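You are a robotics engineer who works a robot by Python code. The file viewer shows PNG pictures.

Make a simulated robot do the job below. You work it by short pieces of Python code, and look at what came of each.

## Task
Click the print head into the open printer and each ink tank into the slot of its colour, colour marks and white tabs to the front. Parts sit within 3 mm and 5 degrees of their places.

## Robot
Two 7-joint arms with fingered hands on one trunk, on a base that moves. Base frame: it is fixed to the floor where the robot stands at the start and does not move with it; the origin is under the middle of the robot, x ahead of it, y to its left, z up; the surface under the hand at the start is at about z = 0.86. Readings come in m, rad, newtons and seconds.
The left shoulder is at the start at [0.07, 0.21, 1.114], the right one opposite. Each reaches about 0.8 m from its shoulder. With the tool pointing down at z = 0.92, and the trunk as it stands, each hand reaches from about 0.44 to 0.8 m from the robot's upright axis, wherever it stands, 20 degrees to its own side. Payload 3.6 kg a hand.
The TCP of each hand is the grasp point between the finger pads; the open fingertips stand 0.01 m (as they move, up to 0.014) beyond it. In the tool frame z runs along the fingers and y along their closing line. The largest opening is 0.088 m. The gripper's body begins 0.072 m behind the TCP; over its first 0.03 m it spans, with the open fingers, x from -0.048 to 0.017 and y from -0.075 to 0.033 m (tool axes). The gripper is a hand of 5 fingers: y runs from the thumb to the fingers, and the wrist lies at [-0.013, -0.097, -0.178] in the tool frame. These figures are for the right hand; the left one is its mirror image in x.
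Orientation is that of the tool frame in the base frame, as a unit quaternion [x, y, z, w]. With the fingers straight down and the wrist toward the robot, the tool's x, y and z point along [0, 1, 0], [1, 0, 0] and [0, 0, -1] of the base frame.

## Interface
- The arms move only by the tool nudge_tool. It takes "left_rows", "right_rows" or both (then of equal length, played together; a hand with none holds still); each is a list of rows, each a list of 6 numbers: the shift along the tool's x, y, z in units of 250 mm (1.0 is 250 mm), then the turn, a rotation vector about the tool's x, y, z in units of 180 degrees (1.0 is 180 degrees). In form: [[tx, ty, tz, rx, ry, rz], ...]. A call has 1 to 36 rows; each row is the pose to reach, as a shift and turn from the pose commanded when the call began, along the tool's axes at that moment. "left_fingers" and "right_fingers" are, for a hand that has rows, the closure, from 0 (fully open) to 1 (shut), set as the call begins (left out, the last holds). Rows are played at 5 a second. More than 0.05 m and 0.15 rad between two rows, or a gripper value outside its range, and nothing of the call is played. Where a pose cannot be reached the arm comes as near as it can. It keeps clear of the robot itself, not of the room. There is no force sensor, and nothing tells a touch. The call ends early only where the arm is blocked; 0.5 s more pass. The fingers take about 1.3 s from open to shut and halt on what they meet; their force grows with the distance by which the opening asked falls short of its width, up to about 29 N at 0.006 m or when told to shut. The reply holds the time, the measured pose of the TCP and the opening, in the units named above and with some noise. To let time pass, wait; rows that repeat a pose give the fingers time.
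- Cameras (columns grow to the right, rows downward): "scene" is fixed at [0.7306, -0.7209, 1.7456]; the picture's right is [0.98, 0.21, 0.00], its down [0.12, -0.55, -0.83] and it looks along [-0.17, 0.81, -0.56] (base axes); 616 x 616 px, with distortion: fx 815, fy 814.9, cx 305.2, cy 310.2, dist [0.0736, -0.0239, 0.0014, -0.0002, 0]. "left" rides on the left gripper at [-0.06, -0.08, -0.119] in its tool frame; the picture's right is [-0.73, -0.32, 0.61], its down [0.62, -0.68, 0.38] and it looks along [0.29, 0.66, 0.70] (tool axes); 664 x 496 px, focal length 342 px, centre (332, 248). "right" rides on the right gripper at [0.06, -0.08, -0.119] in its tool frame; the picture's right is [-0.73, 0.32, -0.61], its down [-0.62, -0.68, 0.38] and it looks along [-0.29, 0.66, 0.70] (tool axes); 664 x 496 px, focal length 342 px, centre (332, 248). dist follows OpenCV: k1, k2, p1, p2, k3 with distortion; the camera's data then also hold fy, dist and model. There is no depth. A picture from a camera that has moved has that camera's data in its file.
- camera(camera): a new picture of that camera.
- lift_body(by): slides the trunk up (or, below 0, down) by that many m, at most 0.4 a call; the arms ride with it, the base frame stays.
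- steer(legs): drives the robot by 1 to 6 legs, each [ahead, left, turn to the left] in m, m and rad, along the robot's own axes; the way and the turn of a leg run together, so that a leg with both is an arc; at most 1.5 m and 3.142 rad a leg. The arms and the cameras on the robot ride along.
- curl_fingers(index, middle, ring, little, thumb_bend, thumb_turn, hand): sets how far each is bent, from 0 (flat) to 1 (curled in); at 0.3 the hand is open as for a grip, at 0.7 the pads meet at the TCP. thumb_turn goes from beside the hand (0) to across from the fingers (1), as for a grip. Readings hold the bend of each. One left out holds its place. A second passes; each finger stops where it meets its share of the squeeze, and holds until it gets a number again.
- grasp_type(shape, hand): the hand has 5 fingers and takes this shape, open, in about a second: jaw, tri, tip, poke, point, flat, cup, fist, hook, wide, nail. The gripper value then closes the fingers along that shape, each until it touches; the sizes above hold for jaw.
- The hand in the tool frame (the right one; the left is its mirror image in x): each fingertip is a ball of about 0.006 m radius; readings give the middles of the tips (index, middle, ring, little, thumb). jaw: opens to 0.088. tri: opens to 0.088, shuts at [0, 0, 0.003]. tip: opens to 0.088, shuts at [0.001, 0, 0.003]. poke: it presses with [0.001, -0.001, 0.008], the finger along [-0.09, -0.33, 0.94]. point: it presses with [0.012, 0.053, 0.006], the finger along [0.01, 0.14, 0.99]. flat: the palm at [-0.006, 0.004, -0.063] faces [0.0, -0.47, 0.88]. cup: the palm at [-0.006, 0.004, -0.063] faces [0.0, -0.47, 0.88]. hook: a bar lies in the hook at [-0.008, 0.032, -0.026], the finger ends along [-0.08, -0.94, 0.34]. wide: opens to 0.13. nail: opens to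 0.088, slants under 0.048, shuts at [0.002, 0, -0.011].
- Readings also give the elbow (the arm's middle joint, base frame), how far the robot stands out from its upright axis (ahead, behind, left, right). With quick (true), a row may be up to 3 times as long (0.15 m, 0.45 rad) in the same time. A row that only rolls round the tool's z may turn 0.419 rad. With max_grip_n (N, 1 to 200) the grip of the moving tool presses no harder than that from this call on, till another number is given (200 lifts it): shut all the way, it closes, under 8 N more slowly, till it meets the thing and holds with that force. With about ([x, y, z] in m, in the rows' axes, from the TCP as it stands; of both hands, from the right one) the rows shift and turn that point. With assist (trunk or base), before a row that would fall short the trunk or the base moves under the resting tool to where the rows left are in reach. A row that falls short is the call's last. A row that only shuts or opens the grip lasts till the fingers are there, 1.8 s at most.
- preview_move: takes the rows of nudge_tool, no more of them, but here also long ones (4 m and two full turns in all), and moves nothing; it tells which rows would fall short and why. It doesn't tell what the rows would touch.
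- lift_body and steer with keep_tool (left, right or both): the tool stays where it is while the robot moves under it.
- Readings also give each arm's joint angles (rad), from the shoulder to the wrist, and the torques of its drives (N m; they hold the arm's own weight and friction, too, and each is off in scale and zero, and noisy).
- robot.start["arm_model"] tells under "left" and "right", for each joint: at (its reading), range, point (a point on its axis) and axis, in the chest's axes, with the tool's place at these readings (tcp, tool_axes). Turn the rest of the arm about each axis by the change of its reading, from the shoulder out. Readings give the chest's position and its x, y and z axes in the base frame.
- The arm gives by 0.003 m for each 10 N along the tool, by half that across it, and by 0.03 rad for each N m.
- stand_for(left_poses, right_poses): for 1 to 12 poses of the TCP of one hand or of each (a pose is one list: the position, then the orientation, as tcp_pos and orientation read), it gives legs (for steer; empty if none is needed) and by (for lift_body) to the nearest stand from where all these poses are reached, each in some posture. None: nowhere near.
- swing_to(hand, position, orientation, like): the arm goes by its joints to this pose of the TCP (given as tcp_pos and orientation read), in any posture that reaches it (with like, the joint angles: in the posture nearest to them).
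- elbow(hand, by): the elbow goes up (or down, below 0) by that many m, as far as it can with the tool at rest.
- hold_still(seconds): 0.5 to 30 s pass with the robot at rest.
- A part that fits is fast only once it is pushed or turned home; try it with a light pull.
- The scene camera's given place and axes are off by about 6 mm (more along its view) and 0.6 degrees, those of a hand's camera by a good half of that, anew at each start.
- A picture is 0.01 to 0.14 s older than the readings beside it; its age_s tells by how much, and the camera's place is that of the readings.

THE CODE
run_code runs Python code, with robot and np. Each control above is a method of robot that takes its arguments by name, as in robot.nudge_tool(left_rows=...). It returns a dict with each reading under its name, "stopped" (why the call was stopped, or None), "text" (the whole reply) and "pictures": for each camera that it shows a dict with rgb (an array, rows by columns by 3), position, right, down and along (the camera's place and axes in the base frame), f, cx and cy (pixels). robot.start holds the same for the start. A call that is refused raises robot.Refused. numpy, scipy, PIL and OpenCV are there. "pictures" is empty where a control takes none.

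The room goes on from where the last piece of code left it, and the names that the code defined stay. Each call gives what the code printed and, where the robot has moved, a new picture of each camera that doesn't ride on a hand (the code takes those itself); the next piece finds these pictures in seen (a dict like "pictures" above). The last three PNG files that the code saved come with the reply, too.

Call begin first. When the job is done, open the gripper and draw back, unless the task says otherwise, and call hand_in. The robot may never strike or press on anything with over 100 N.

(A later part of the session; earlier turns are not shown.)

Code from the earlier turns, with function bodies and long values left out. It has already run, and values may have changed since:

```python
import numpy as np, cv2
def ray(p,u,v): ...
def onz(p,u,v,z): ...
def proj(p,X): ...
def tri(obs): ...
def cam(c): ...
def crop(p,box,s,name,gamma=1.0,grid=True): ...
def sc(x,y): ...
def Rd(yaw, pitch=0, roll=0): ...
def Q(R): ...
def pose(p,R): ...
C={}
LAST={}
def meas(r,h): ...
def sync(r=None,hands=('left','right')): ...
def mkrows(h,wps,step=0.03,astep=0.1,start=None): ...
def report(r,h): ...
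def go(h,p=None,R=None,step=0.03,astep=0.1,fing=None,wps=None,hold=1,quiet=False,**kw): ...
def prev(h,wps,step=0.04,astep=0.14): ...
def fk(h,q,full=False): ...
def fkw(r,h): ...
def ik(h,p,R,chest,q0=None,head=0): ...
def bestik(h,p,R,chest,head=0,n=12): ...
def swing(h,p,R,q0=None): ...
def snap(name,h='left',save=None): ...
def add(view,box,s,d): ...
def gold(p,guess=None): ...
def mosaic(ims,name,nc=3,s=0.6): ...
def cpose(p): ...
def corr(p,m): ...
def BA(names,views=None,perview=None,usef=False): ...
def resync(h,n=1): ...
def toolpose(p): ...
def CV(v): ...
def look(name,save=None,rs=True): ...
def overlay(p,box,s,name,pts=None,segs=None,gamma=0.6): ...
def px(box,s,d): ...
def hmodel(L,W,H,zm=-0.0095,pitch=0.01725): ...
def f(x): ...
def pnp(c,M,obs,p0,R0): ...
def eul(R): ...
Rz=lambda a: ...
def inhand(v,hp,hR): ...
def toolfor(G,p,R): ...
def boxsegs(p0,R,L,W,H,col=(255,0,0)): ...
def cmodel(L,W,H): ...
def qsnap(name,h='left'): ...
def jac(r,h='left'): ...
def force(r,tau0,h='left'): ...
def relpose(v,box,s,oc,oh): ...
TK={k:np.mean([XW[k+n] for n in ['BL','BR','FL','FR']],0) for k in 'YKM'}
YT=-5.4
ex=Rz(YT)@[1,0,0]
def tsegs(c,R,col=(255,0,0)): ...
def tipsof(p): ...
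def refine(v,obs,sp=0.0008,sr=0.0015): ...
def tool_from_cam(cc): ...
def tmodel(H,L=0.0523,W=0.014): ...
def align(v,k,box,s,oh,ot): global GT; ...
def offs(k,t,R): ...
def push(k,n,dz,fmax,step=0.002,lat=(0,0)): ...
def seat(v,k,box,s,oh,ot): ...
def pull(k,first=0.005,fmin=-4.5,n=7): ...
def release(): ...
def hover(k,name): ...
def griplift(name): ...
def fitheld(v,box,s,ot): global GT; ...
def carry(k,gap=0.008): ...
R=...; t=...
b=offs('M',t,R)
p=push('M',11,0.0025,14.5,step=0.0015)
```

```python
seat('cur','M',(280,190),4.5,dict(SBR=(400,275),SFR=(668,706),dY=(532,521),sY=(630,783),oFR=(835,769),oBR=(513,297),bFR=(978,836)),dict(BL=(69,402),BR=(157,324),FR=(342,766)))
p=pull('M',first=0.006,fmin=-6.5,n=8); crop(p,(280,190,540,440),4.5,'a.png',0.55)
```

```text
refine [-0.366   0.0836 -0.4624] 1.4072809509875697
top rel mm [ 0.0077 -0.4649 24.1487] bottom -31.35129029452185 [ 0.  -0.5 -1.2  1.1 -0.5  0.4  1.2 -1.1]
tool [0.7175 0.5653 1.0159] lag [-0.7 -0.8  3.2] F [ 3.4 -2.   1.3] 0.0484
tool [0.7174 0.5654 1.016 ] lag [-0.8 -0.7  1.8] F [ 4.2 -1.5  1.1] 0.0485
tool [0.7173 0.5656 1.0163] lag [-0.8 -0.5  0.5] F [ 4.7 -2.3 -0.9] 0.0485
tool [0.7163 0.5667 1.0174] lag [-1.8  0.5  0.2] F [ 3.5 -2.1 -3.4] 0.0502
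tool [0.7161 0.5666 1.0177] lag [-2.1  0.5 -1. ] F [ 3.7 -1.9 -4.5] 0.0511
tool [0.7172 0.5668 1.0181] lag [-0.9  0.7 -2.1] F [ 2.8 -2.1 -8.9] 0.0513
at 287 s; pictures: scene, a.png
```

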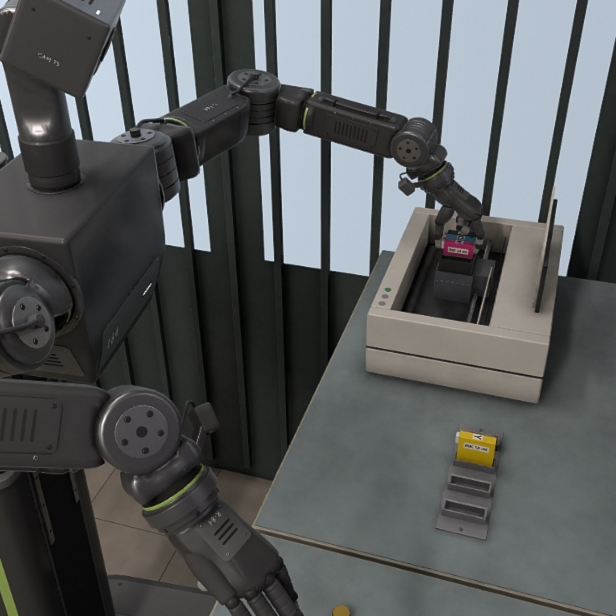

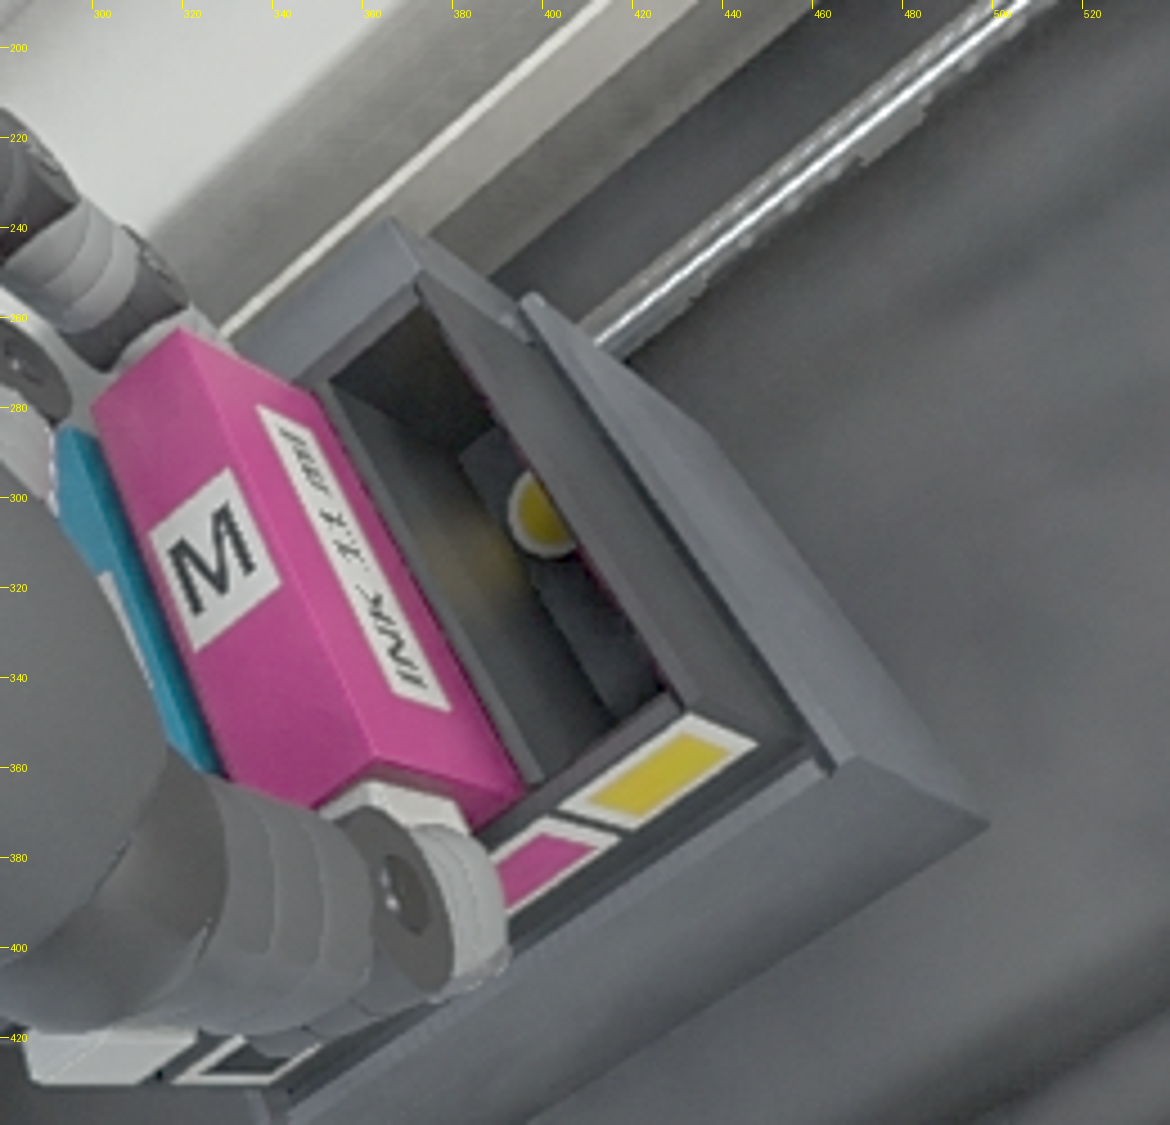

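```python
seat('cur','M',(280,190),4.5,dict(SBR=(422,269),SFR=(697,694),dY=(550,513),sY=(658,771),oFR=(860,756),oBR=(532,291),bFR=(991,824)),dict(BL=(91,404),BR=(182,327),FR=(375,759)))
p=release(); crop(p,(280,190,600,470),3.5,'b.png',0.55)
hover('Y','y1')
```

```text
refine [0.3761 0.3058 0.6654] 1.4450012704107849
top rel mm [ 0.0045  0.3314 23.8262] bottom -31.673763046564066 [ 0.   0.3 -0.6  0.7 -0.6 -0.1  1.  -0.5]
[left t=288.1] tcp [0.7189 0.5653 1.0182] err mm [ 0.8 -0.8  2.5] deg [ 0.16  0.12 -0.21] w 0.0509 stop None
[left t=290.2] tcp [0.717  0.5661 1.0175] err mm [-1.1 -0.   1.8] deg [ 0.17  0.28 -0.21] w 0.0755 stop None
[[-0.0002, 0.0442, 0.0029], [0.0081, -0.003, -0.04], [0.0212, -0.0063, -0.0457], [0.0298, -0.006, -0.053], [0.0005, -0.0439, 0.0028]]
[left t=291.7] tcp [0.7183 0.5666 1.0554] err mm [ 0.2  0.5 -0.3] deg [ 0.17  0.28 -0.21] w 0.0755 stop None
after tool [0.7173 0.5662 1.0555] vs cmd mm [-0.8  0.1 -0.2] [ 0.16  0.23 -0.27]
[left t=297.0] tcp [0.7768 0.1827 0.9695] err mm [ 1.  -0.2  1.9] deg [-0.09 -0.24  0.13] w 0.0755 stop None
tmp tool [0.7775 0.1829 0.9692] vs cmd mm [1.7 0.1 1.6] [-0.17 -0.24  0.11]
[left t=298.9] tcp [0.7768 0.1825 0.9315] err mm [ 1.  -0.4 -1.1] deg [ 0.15 -0.17  0.13] w 0.0785 stop None
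y1 tool [0.7769 0.1837 0.9321] vs cmd mm [ 1.2  0.8 -0.5] [ 0.16 -0.08  0.23]
[0.5264, 0.4375, 1.2059]
at 299 s; pictures: scene, b.png, a.png
```

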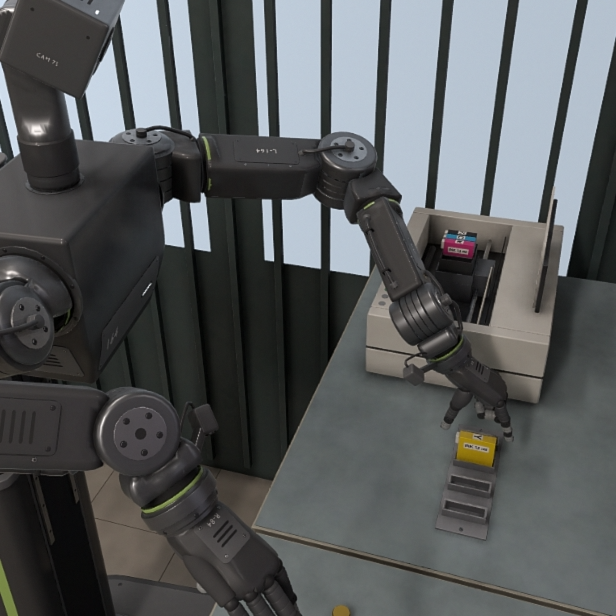

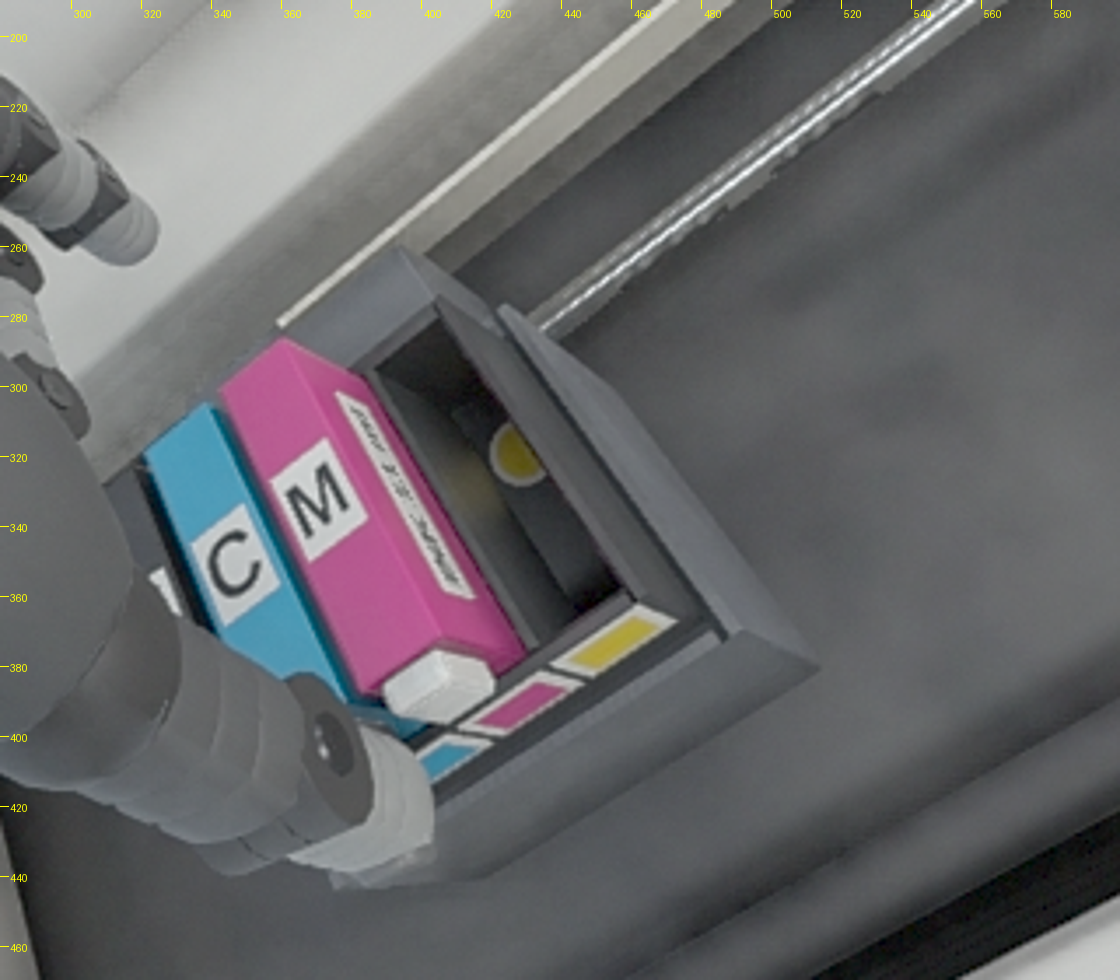

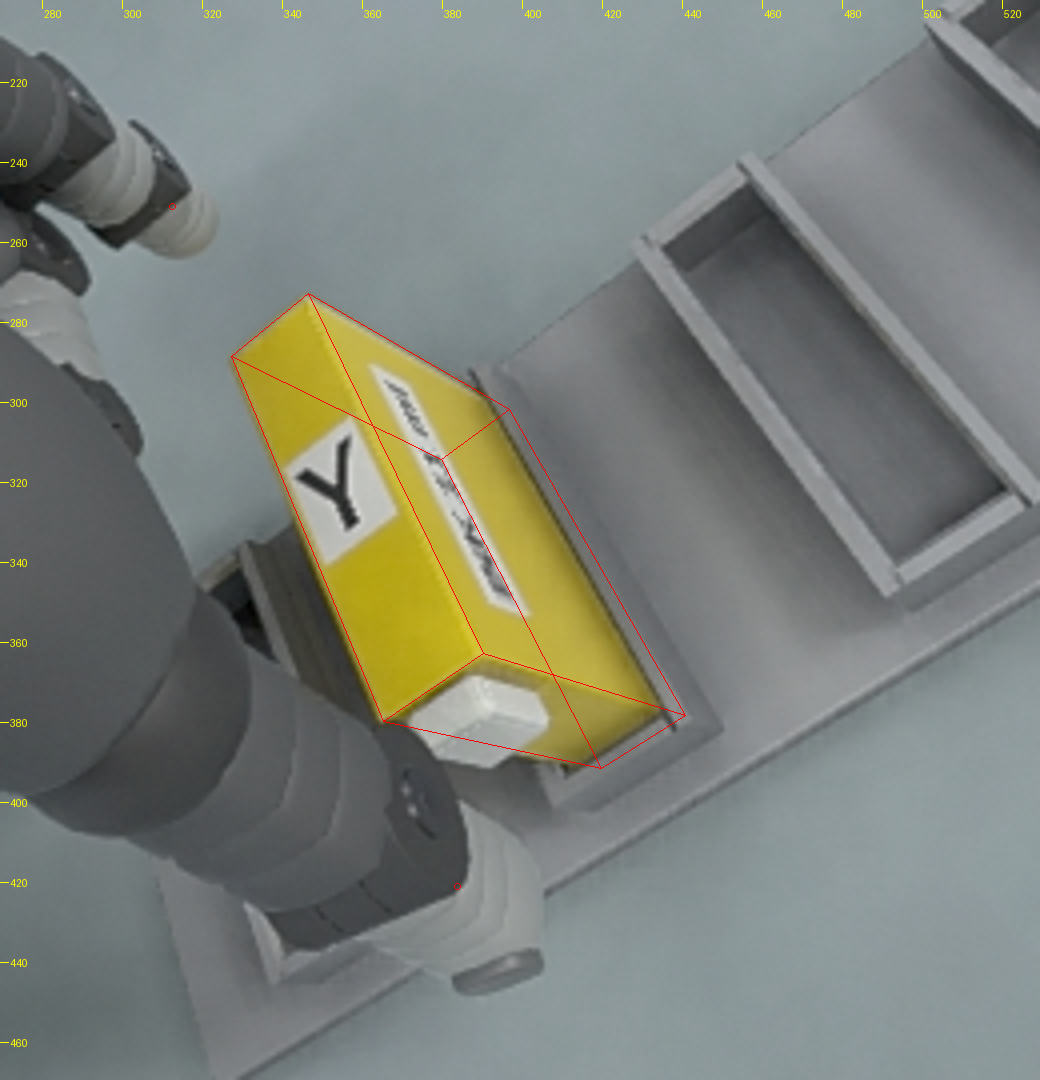

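```python
cc=refine('y1',px((270,200),4,dict(YBL=(230,359),YBR=(308,296),YFL=(381,725),YFR=(484,657))))
t,R=tool_from_cam(cc); print(t,R.T@(TK['Y']-t)); C['left']=(t,R)
r=go('left',TK['Y']-0.002*ex+[0,0,-0.0048],Rd(YT),step=0.005); 
r=go('left',fing=0.24,hold=2); p=look('y2',rs=False)
overlay(CV('y2'),(270,200,530,470),4,'a.png',tipsof(p),None,0.7); print(tipsof(p))
```

```text
refine [ 0.063  -0.3241 -0.2316] 0.40752945678582364
[0.777  0.1838 0.9325] [-0.0011  0.0008  0.0148]
[left t=300.6] tcp [0.7744 0.1824 0.9124] err mm [-1.4 -0.5 -0.4] deg [ 0.16 -0.01  0.29] w 0.0784 stop None
[left t=302.2] tcp [0.7745 0.1824 0.9124] err mm [-1.3 -0.5 -0.4] deg [ 0.16 -0.01  0.29] w 0.0685 stop None
y2 tool [0.7753 0.1829 0.9124] vs cmd mm [-0.5  0.  -0.5] [ 0.1  -0.06  0.1 ]
[array([0.8146, 0.1791, 0.9093]), array([0.7364, 0.1862, 0.9088])]
at 303 s; pictures: scene, a.png
```

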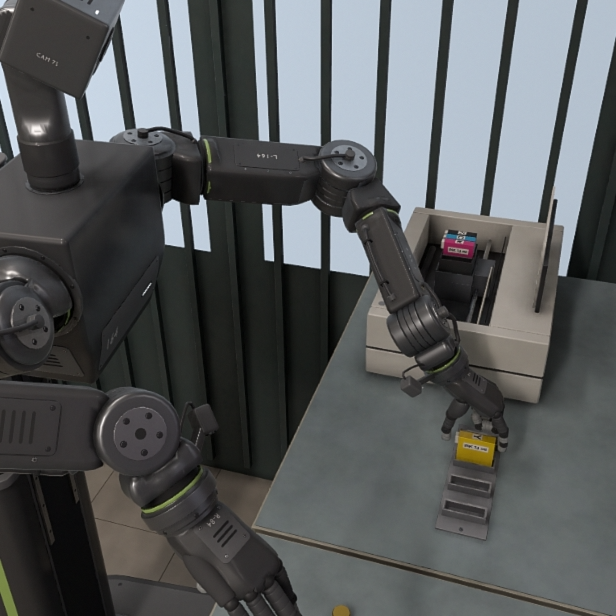

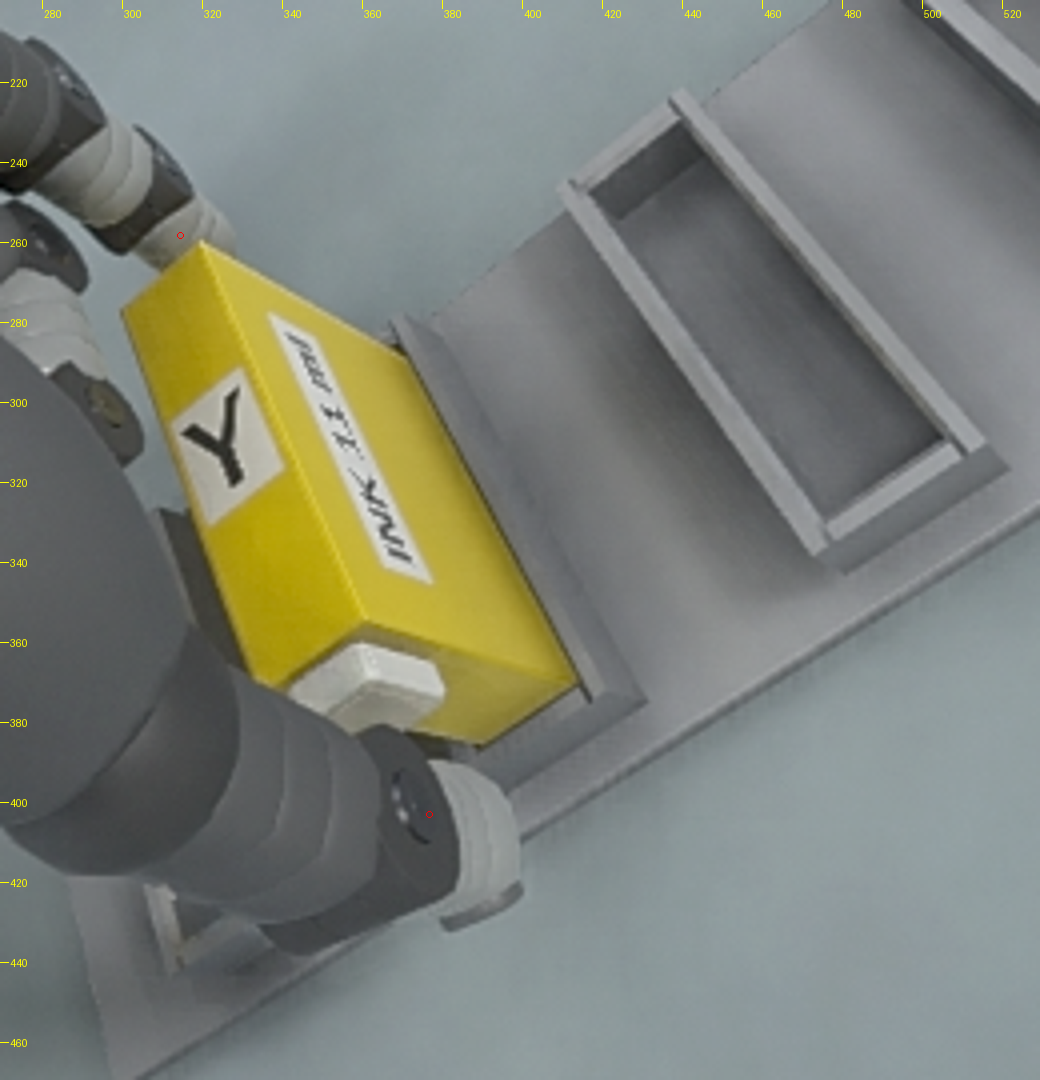

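```python
griplift('y3')
```

```text
[-0.0002, 0.0312, 0.0039] [0.0004, -0.034, 0.0034]
[left t=306.8] tcp [0.7749 0.1823 0.9123] err mm [-0.9 -0.6 -0.5] deg [ 0.15 -0.17  0.13] w 0.0498 stop None
[0.001, 0.0313, 0.003] [0.0001, -0.0334, 0.0039]
[left t=308.1] tcp [0.7748 0.1833 0.9278] err mm [-1.   0.4 -1. ] deg [ 0.16 -0.01  0.29] w 0.0502 stop None
[-0.5528 -0.2861 -1.8599]
[left t=309.5] tcp [0.7742 0.1818 0.9883] err mm [-1.6 -1.1 -0.5] deg [0.1  0.4  0.13] w 0.0506 stop None
[-1.2816 -0.1501 -1.1027] [0.0011, 0.0302, 0.0033] [0.0008, -0.034, 0.0032]
y3 tool [0.7739 0.1827 0.9885] vs cmd mm [-1.8 -0.1 -0.4] [0.05 0.4  0.16]
at 310 s; pictures: scene, a.png
```

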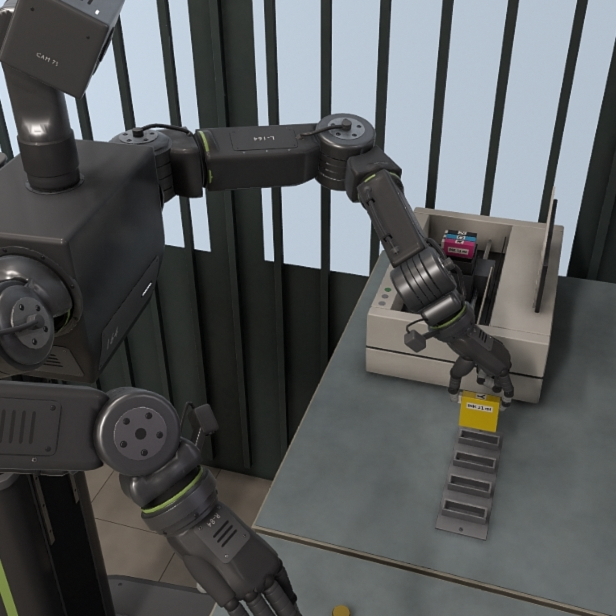

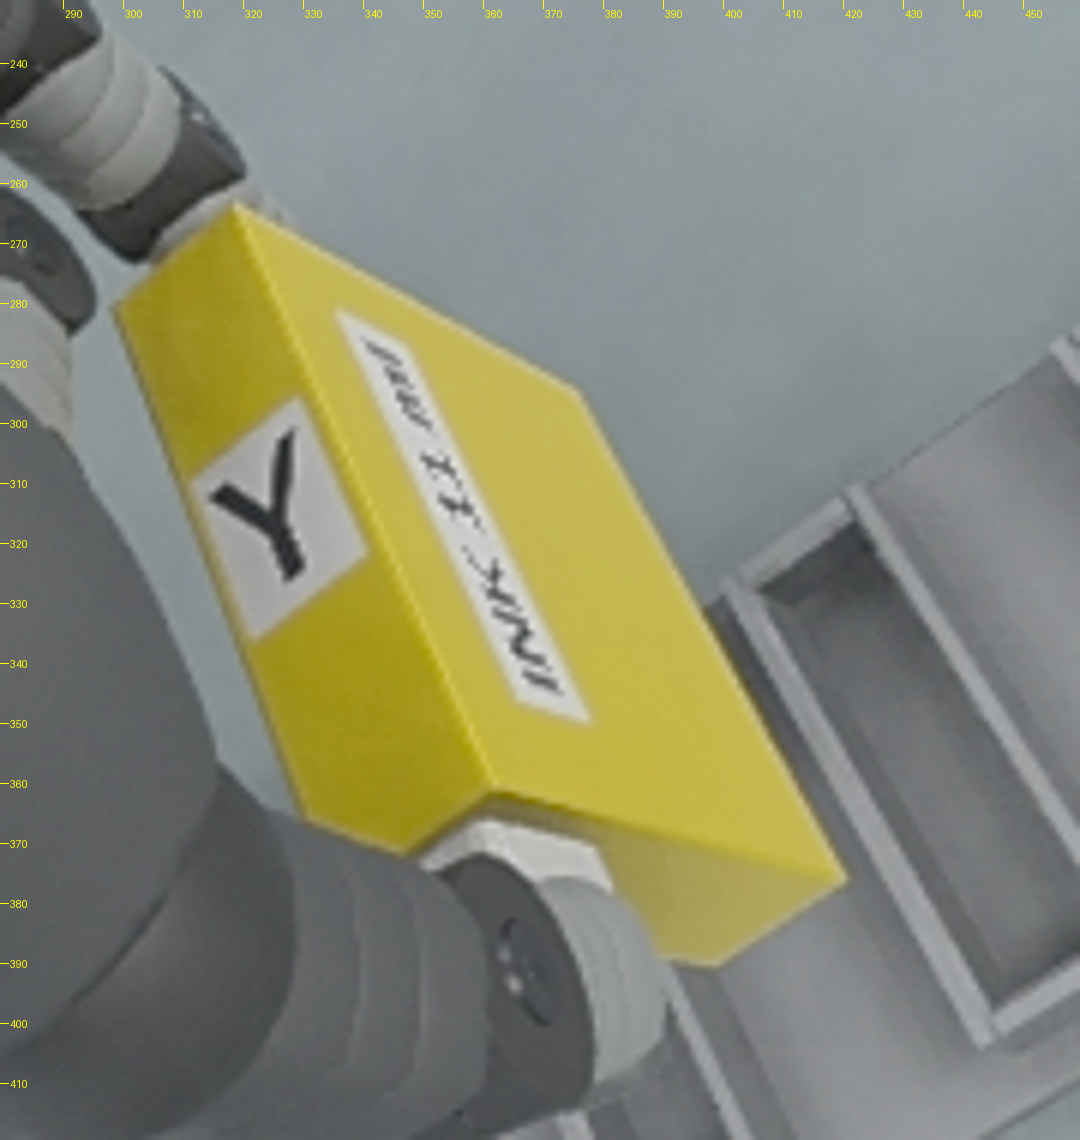

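```python
fitheld('y3',(280,230),6,dict(BL=(112,308),BR=(236,202),FR=(491,790),BRb=(580,390),FRb=(849,879),FLb=(717,968)))
r=carry('Y'); p=look('y4',rs=False); crop(p,(270,230,520,480),4.5,'a.png',0.55)
```

```text
res [-0.1 -0.2 -0.3  0.1  0.2  0.   0.3  0.3 -0.1  0.2 -0.1 -0.4]
[ 1.5886 -0.2762 -5.6396] [-5.41 -0.98  0.15]
[left t=315.4] tcp [0.7182 0.5458 1.0885] err mm [ 2.1 -0.9 -0.7] deg [ 0.21 -0.59 -0.19] w 0.0508 stop None
tmp tool [0.7179 0.5463 1.0884] vs cmd mm [ 1.8 -0.4 -0.8] [ 0.14 -0.47 -0.14]
[left t=316.7] tcp [0.7161 0.5457 1.0801] err mm [-0.  -1.   0.9] deg [-0.09  0.07 -0.19] w 0.0494 stop None
tmp tool [0.7161 0.546  1.0796] vs cmd mm [-0.  -0.7  0.4] [-0.08  0.06 -0.18]
[left t=318.5] tcp [0.7169 0.548  1.0588] err mm [0.8 1.3 1.6] deg [-0.01 -0.01 -0.28] w 0.0511 stop None
[0.0017, 0.0305, 0.0029] [-0.0003, -0.0337, 0.0033] [1.662, 1.381, -1.695, 1.616, 1.485, -0.92, 0.176]
y4 tool [0.717  0.5469 1.0582] vs cmd mm [0.9 0.2 1. ] [-0.02  0.02 -0.12]
at 319 s; pictures: scene, a.png
```

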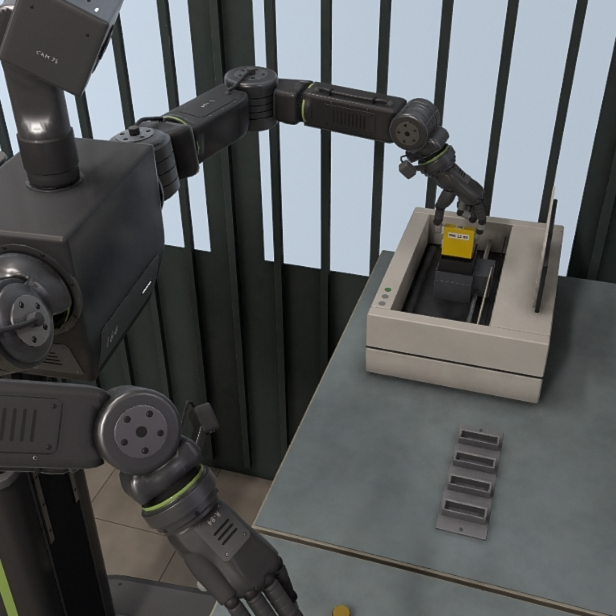

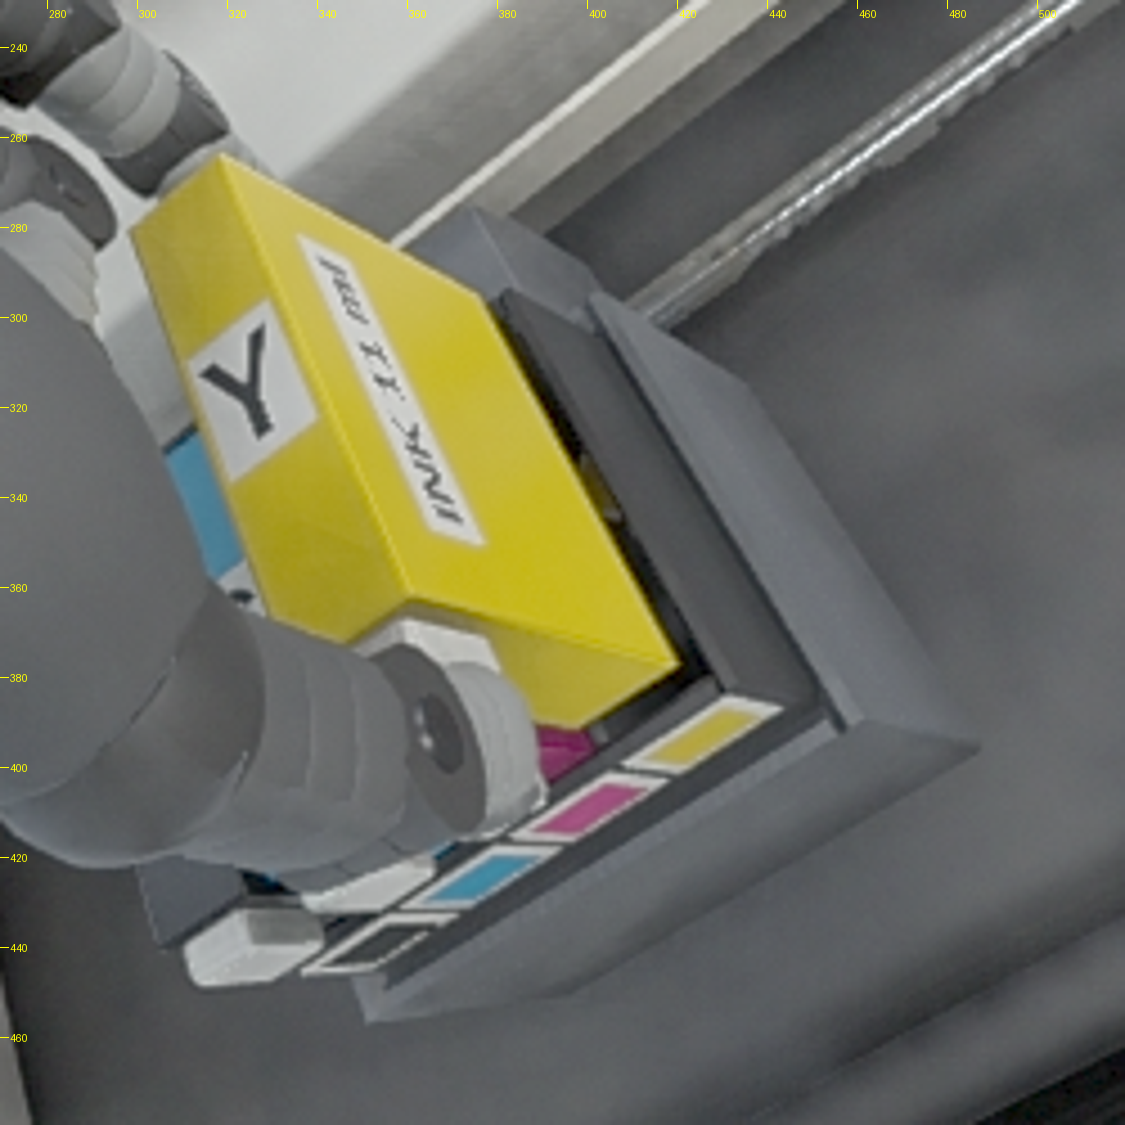

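```python
t,R=align('y4','Y',(270,230),4.5,dict(SBR=(512,286),SFR=(737,682),sY=(704,734),sM=(590,807),sC=(482,877),sK=(380,944),oFL=(367,1024),oBR=(600,289),oFR=(864,720),bFR=(981,746)),
  dict(BL=(129,231),BR=(222,152),FR=(411,596),BRb=(479,294),FRb=(682,663),FLb=(581,730)))
print(t-C['left'][0])
b=offs('Y',t,R)
r=go('left',C['left'][0]-Rz(YT)@[b[0],b[1],b[2]-0.002],step=0.003,hold=2); p=qsnap('y5'); crop(p,(270,230,520,480),4.5,'a.png',0.55)
```

```text
refine [-0.0497  0.8982 -0.2034] 0.5809347085515242
res [-0.2 -0.2 -0.4  0.1  0.3  0.   0.6  0.3 -0.3  0.3 -0.  -0.5]
top rel mm [ 0.0209 -1.1357 64.3255] bottom rel mm [-0.1068 -1.0117  8.8258] ang [-0.3   0.13  0.13] inhand [ 1.1571 -0.4612 -5.9793]
[0.0002 0.0003 0.0005]
[left t=320.0] tcp [0.7177 0.548  1.0501] err mm [ 1.4  0.3 -0.3] deg [-0.09  0.07 -0.28] w 0.0505 stop None
at 320 s; pictures: scene, a.png
```

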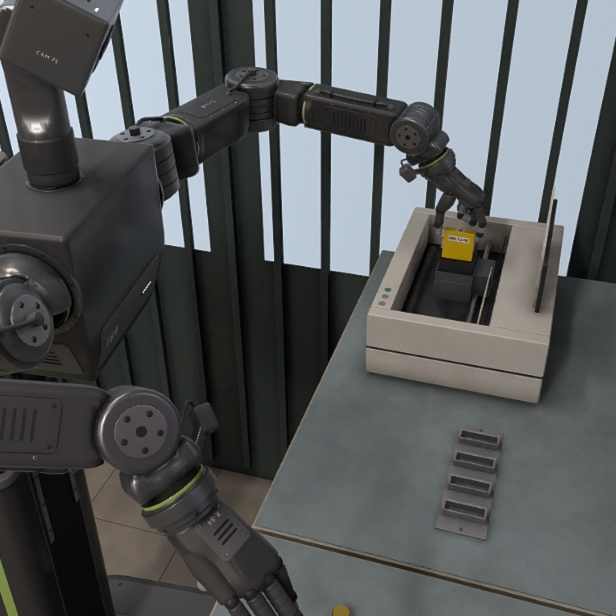

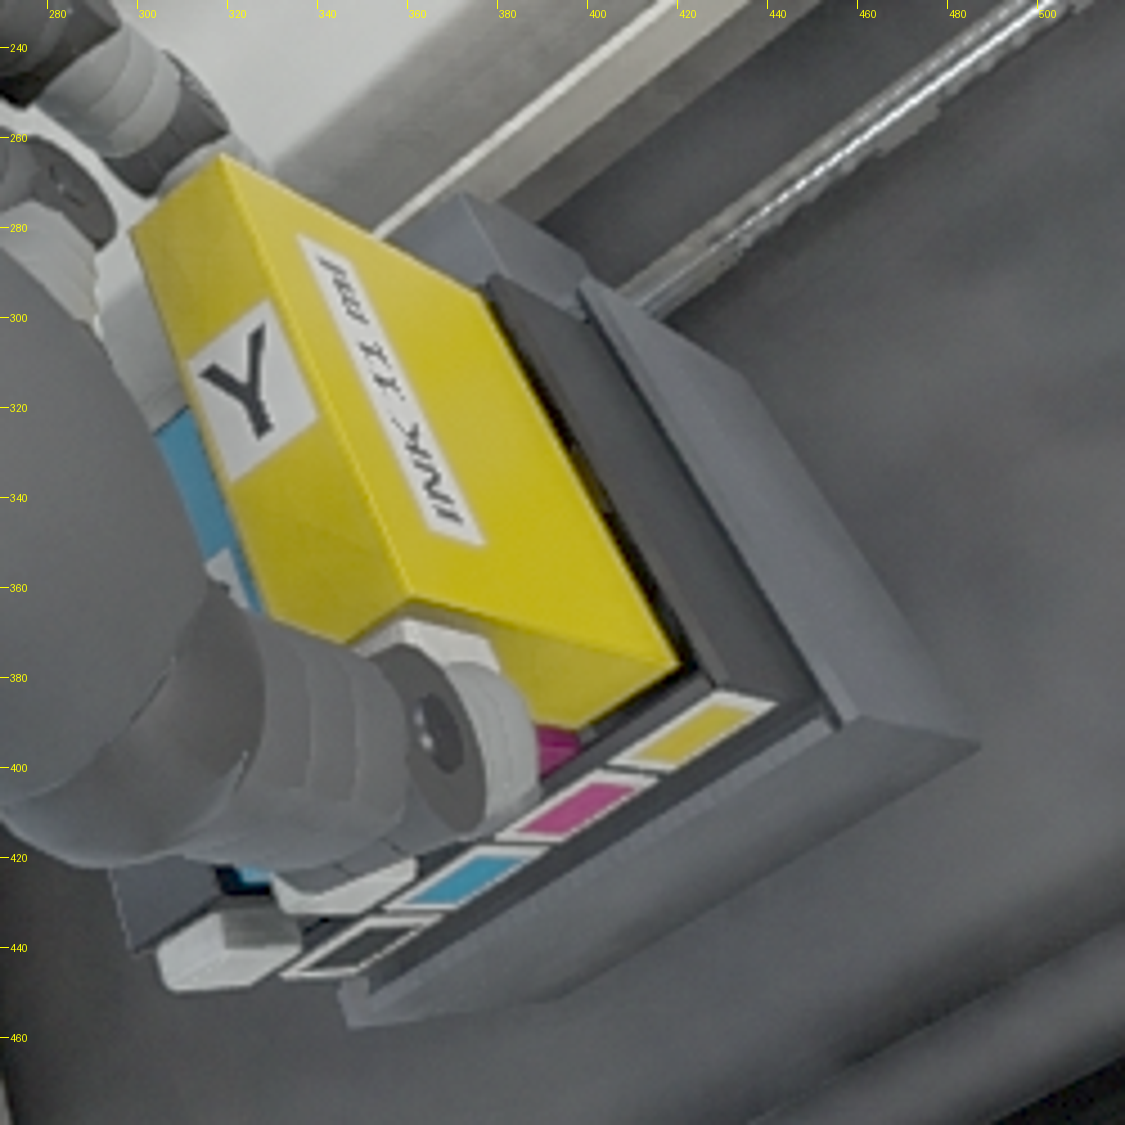

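```python
t,R=align('y5','Y',(270,230),4.5,dict(SBR=(496,272),SFR=(728,677),sY=(694,730),sM=(577,805),sC=(466,878),sK=(360,947),oFL=(350,1028),oBR=(590,277),oFR=(860,715),bFR=(982,744)),
  dict(BL=(129,231),BR=(222,152),FR=(411,596),BRb=(479,294),FRb=(682,663),FLb=(581,730)))
b=offs('Y',t,R)
tau0=np.array(LAST['r']['left_joint torques'])
if np.abs(b[:2]).max()<0.0014:
    r=go('left',C['left'][0]-Rz(YT)@[b[0]*.7,b[1]*.7,0.0005],hold=1)
    p=push('Y',3,0.004,4); crop(p,(270,210,520,460),4.5,'a.png',0.55)
```

```text
refine [ 0.2322  0.1689 -0.5359] 0.4870128702379475
res [-0.2 -0.2 -0.4  0.1  0.3  0.   0.6  0.3 -0.3  0.3 -0.  -0.5]
top rel mm [ 0.6196  0.2008 57.8081] bottom rel mm [0.5995 0.3195 2.3083] ang [-0.39  0.02  0.12] inhand [ 1.1571 -0.4612 -5.9793]
[left t=320.5] tcp [0.7162 0.5483 1.0506] err mm [0.3 0.8 0.7] deg [-0.01 -0.01 -0.28] w 0.0504 stop None
tool [0.7157 0.547  1.0446] lag [-0.2 -0.5 -1.3] bottom [-0.8 -1.  -4.3] F [ 0.5  0.3 -0.2] 0.0503
tool [0.7159 0.5482 1.0417] lag [-0.   0.7 -0.1] bottom [-0.7  0.2 -7.1] F [ 1.1  0.1 -0.2] 0.0503
tool [0.7157 0.5489 1.0381] lag [-0.2  1.5  0.3] bottom [ -0.9   0.9 -10.7] F [ 2.1 -0.3  0.1] 0.0509
at 324 s; pictures: scene, a.png
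```

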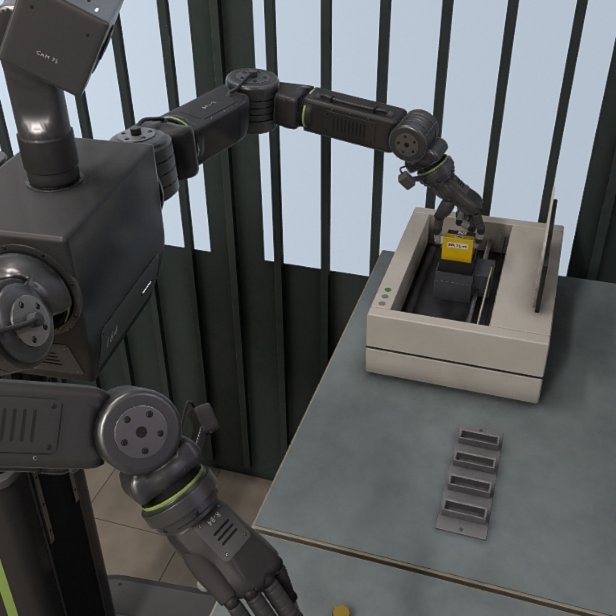

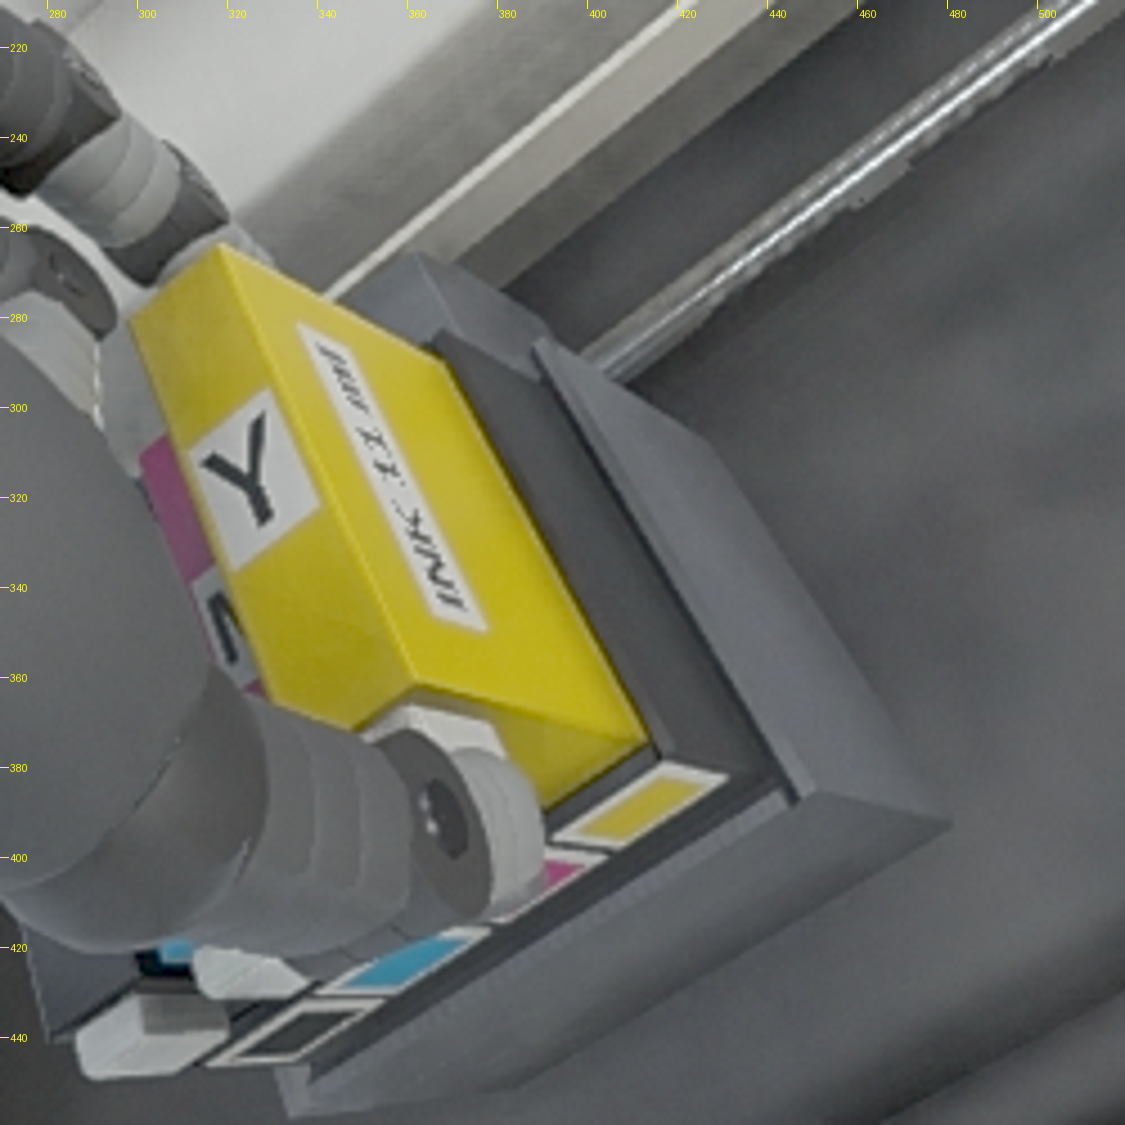

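```python
p=push('Y',2,0.004,6,lat=(0.0005,0))
p=push('Y',11,0.0025,14.5,step=0.0015); crop(p,(270,190,520,460),4.5,'a.png',0.55); print(LAST['r']['left_fingertips'])
```

```text
tool [0.717  0.5477 1.0337] lag [ 0.6  0.2 -0.2] bottom [  0.6  -0.2 -15.2] F [ 1.5 -0.4  1.4] 0.051
tool [0.716  0.5474 1.031 ] lag [-0.4 -0.   1.1] bottom [ -0.4  -0.6 -17.9] F [0.8 0.5 3. ] 0.0515
tool [0.7164 0.5482 1.0288] lag [-0.   0.7  1.4] bottom [ -0.1   0.2 -20. ] F [0.5 0.9 5.7] 0.0505
tool [0.7163 0.5486 1.0275] lag [-0.1  1.2  2.6] bottom [ -0.4   0.6 -21.4] F [3.  0.9 5.6] 0.0497
tool [0.7168 0.5486 1.0264] lag [0.4 1.1 4.1] bottom [  0.2   0.6 -22.4] F [1.7 0.5 9.4] 0.0496
tool [0.7162 0.5476 1.0237] lag [-0.2  0.2  3.8] bottom [ -0.4  -0.6 -25.2] F [0.9 0.5 6.7] 0.05
tool [0.7164 0.5489 1.021 ] lag [0.  1.4 3.7] bottom [ -0.3   0.8 -27.8] F [1.3 0.9 7.2] 0.0498
tool [0.7165 0.5473 1.0168] lag [ 0.1 -0.2  2. ] bottom [ -0.1  -0.9 -32. ] F [1.2 1.1 7.1] 0.0501
tool [0.7158 0.5483 1.0171] lag [-0.6  0.9  4.7] bottom [ -0.8   0.2 -31.8] F [1.1 1.5 8.7] 0.0505
tool [0.7176 0.5483 1.0153] lag [1.2 0.9 5.4] bottom [  1.    0.4 -33.6] F [ 2.7  1.7 12.2] 0.0505
tool [0.7158 0.5481 1.0152] lag [-0.6  0.6  7.9] bottom [ -0.6   0.  -33.6] F [ 3.4  2.  15.2] 0.0505
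[[0.0004, 0.0306, 0.0022], [0.0074, -0.0017, -0.0492], [0.0209, -0.0042, -0.0547], [0.0312, -0.005, -0.0601], [0.0, -0.0338, 0.0033]]
at 332 s; pictures: scene, a.png
```

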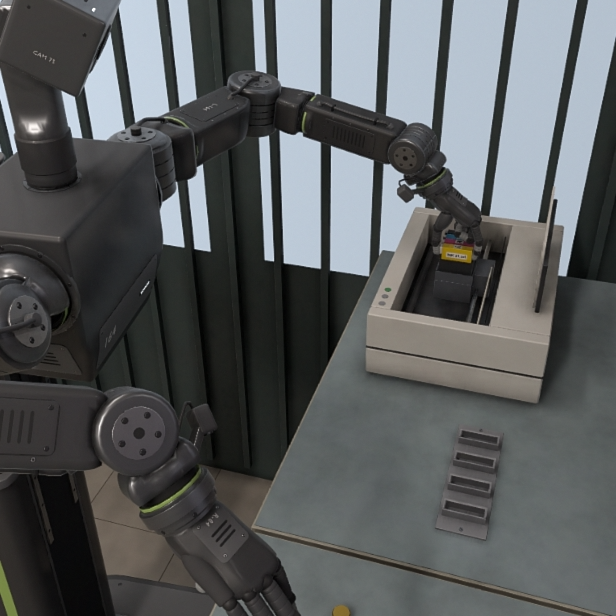

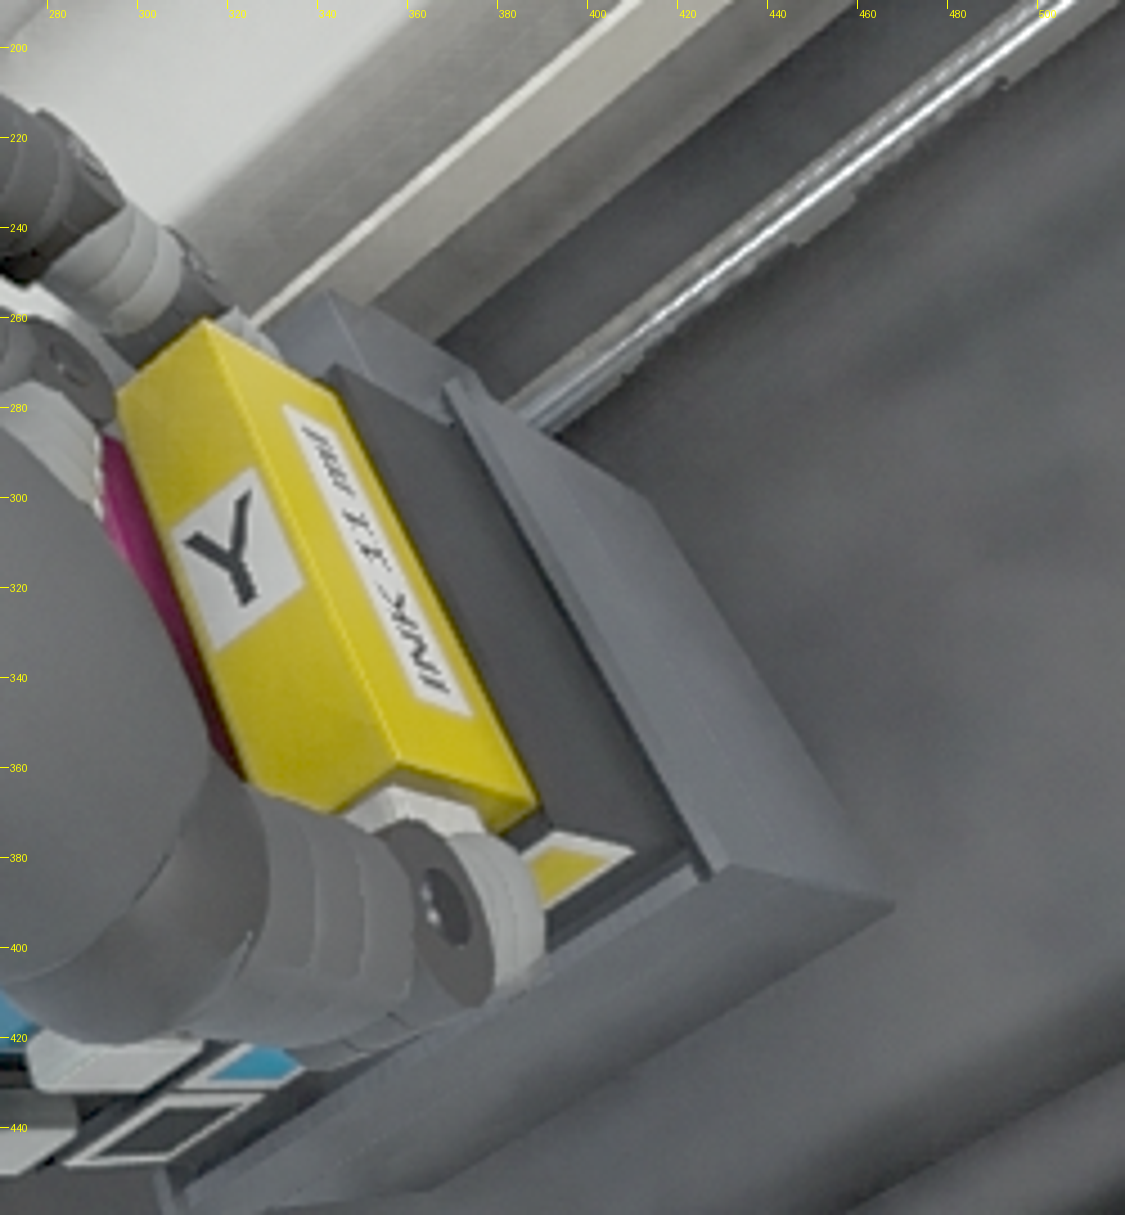

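```python
seat('cur','Y',(270,190),4.5,dict(SBR=(339,364),SFR=(568,815),sK=(166,1129),oFR=(732,865),oBR=(457,378),bFR=(897,908)),dict(BL=(115,396),BR=(206,318),FR=(399,764)))
p=pull('Y',first=0.005,fmin=-6.5,n=8); crop(p,(270,190,520,460),4.5,'a.png',0.55)
```

```text
refine [ 0.2447 -0.5577 -0.1522] 0.7496479112521683
top rel mm [ 0.1716 -0.9738 24.6371] bottom -30.8629215712975 [ 0.2 -1.  -0.2  0.6  0.1  0.2 -0.1 -0.3]
tool [0.7164 0.5481 1.0156] lag [0.  0.6 1.7] F [3.4 1.2 2.2] 0.0504
tool [0.7168 0.548  1.016 ] lag [0.4 0.6 0.7] F [2.8 0.8 0.4] 0.0504
tool [0.7162 0.5483 1.0167] lag [-0.2  0.9 -0.1] F [ 3.6  0.5 -2.1] 0.0497
tool [0.7165 0.5484 1.017 ] lag [ 0.1  0.9 -1.3] F [ 1.3 -0.2 -3.4] 0.0498
tool [0.7171 0.5479 1.0177] lag [ 0.7  0.5 -2.2] F [ 2.5 -0.4 -6.9] 0.0502
at 336 s; pictures: scene, a.png
```

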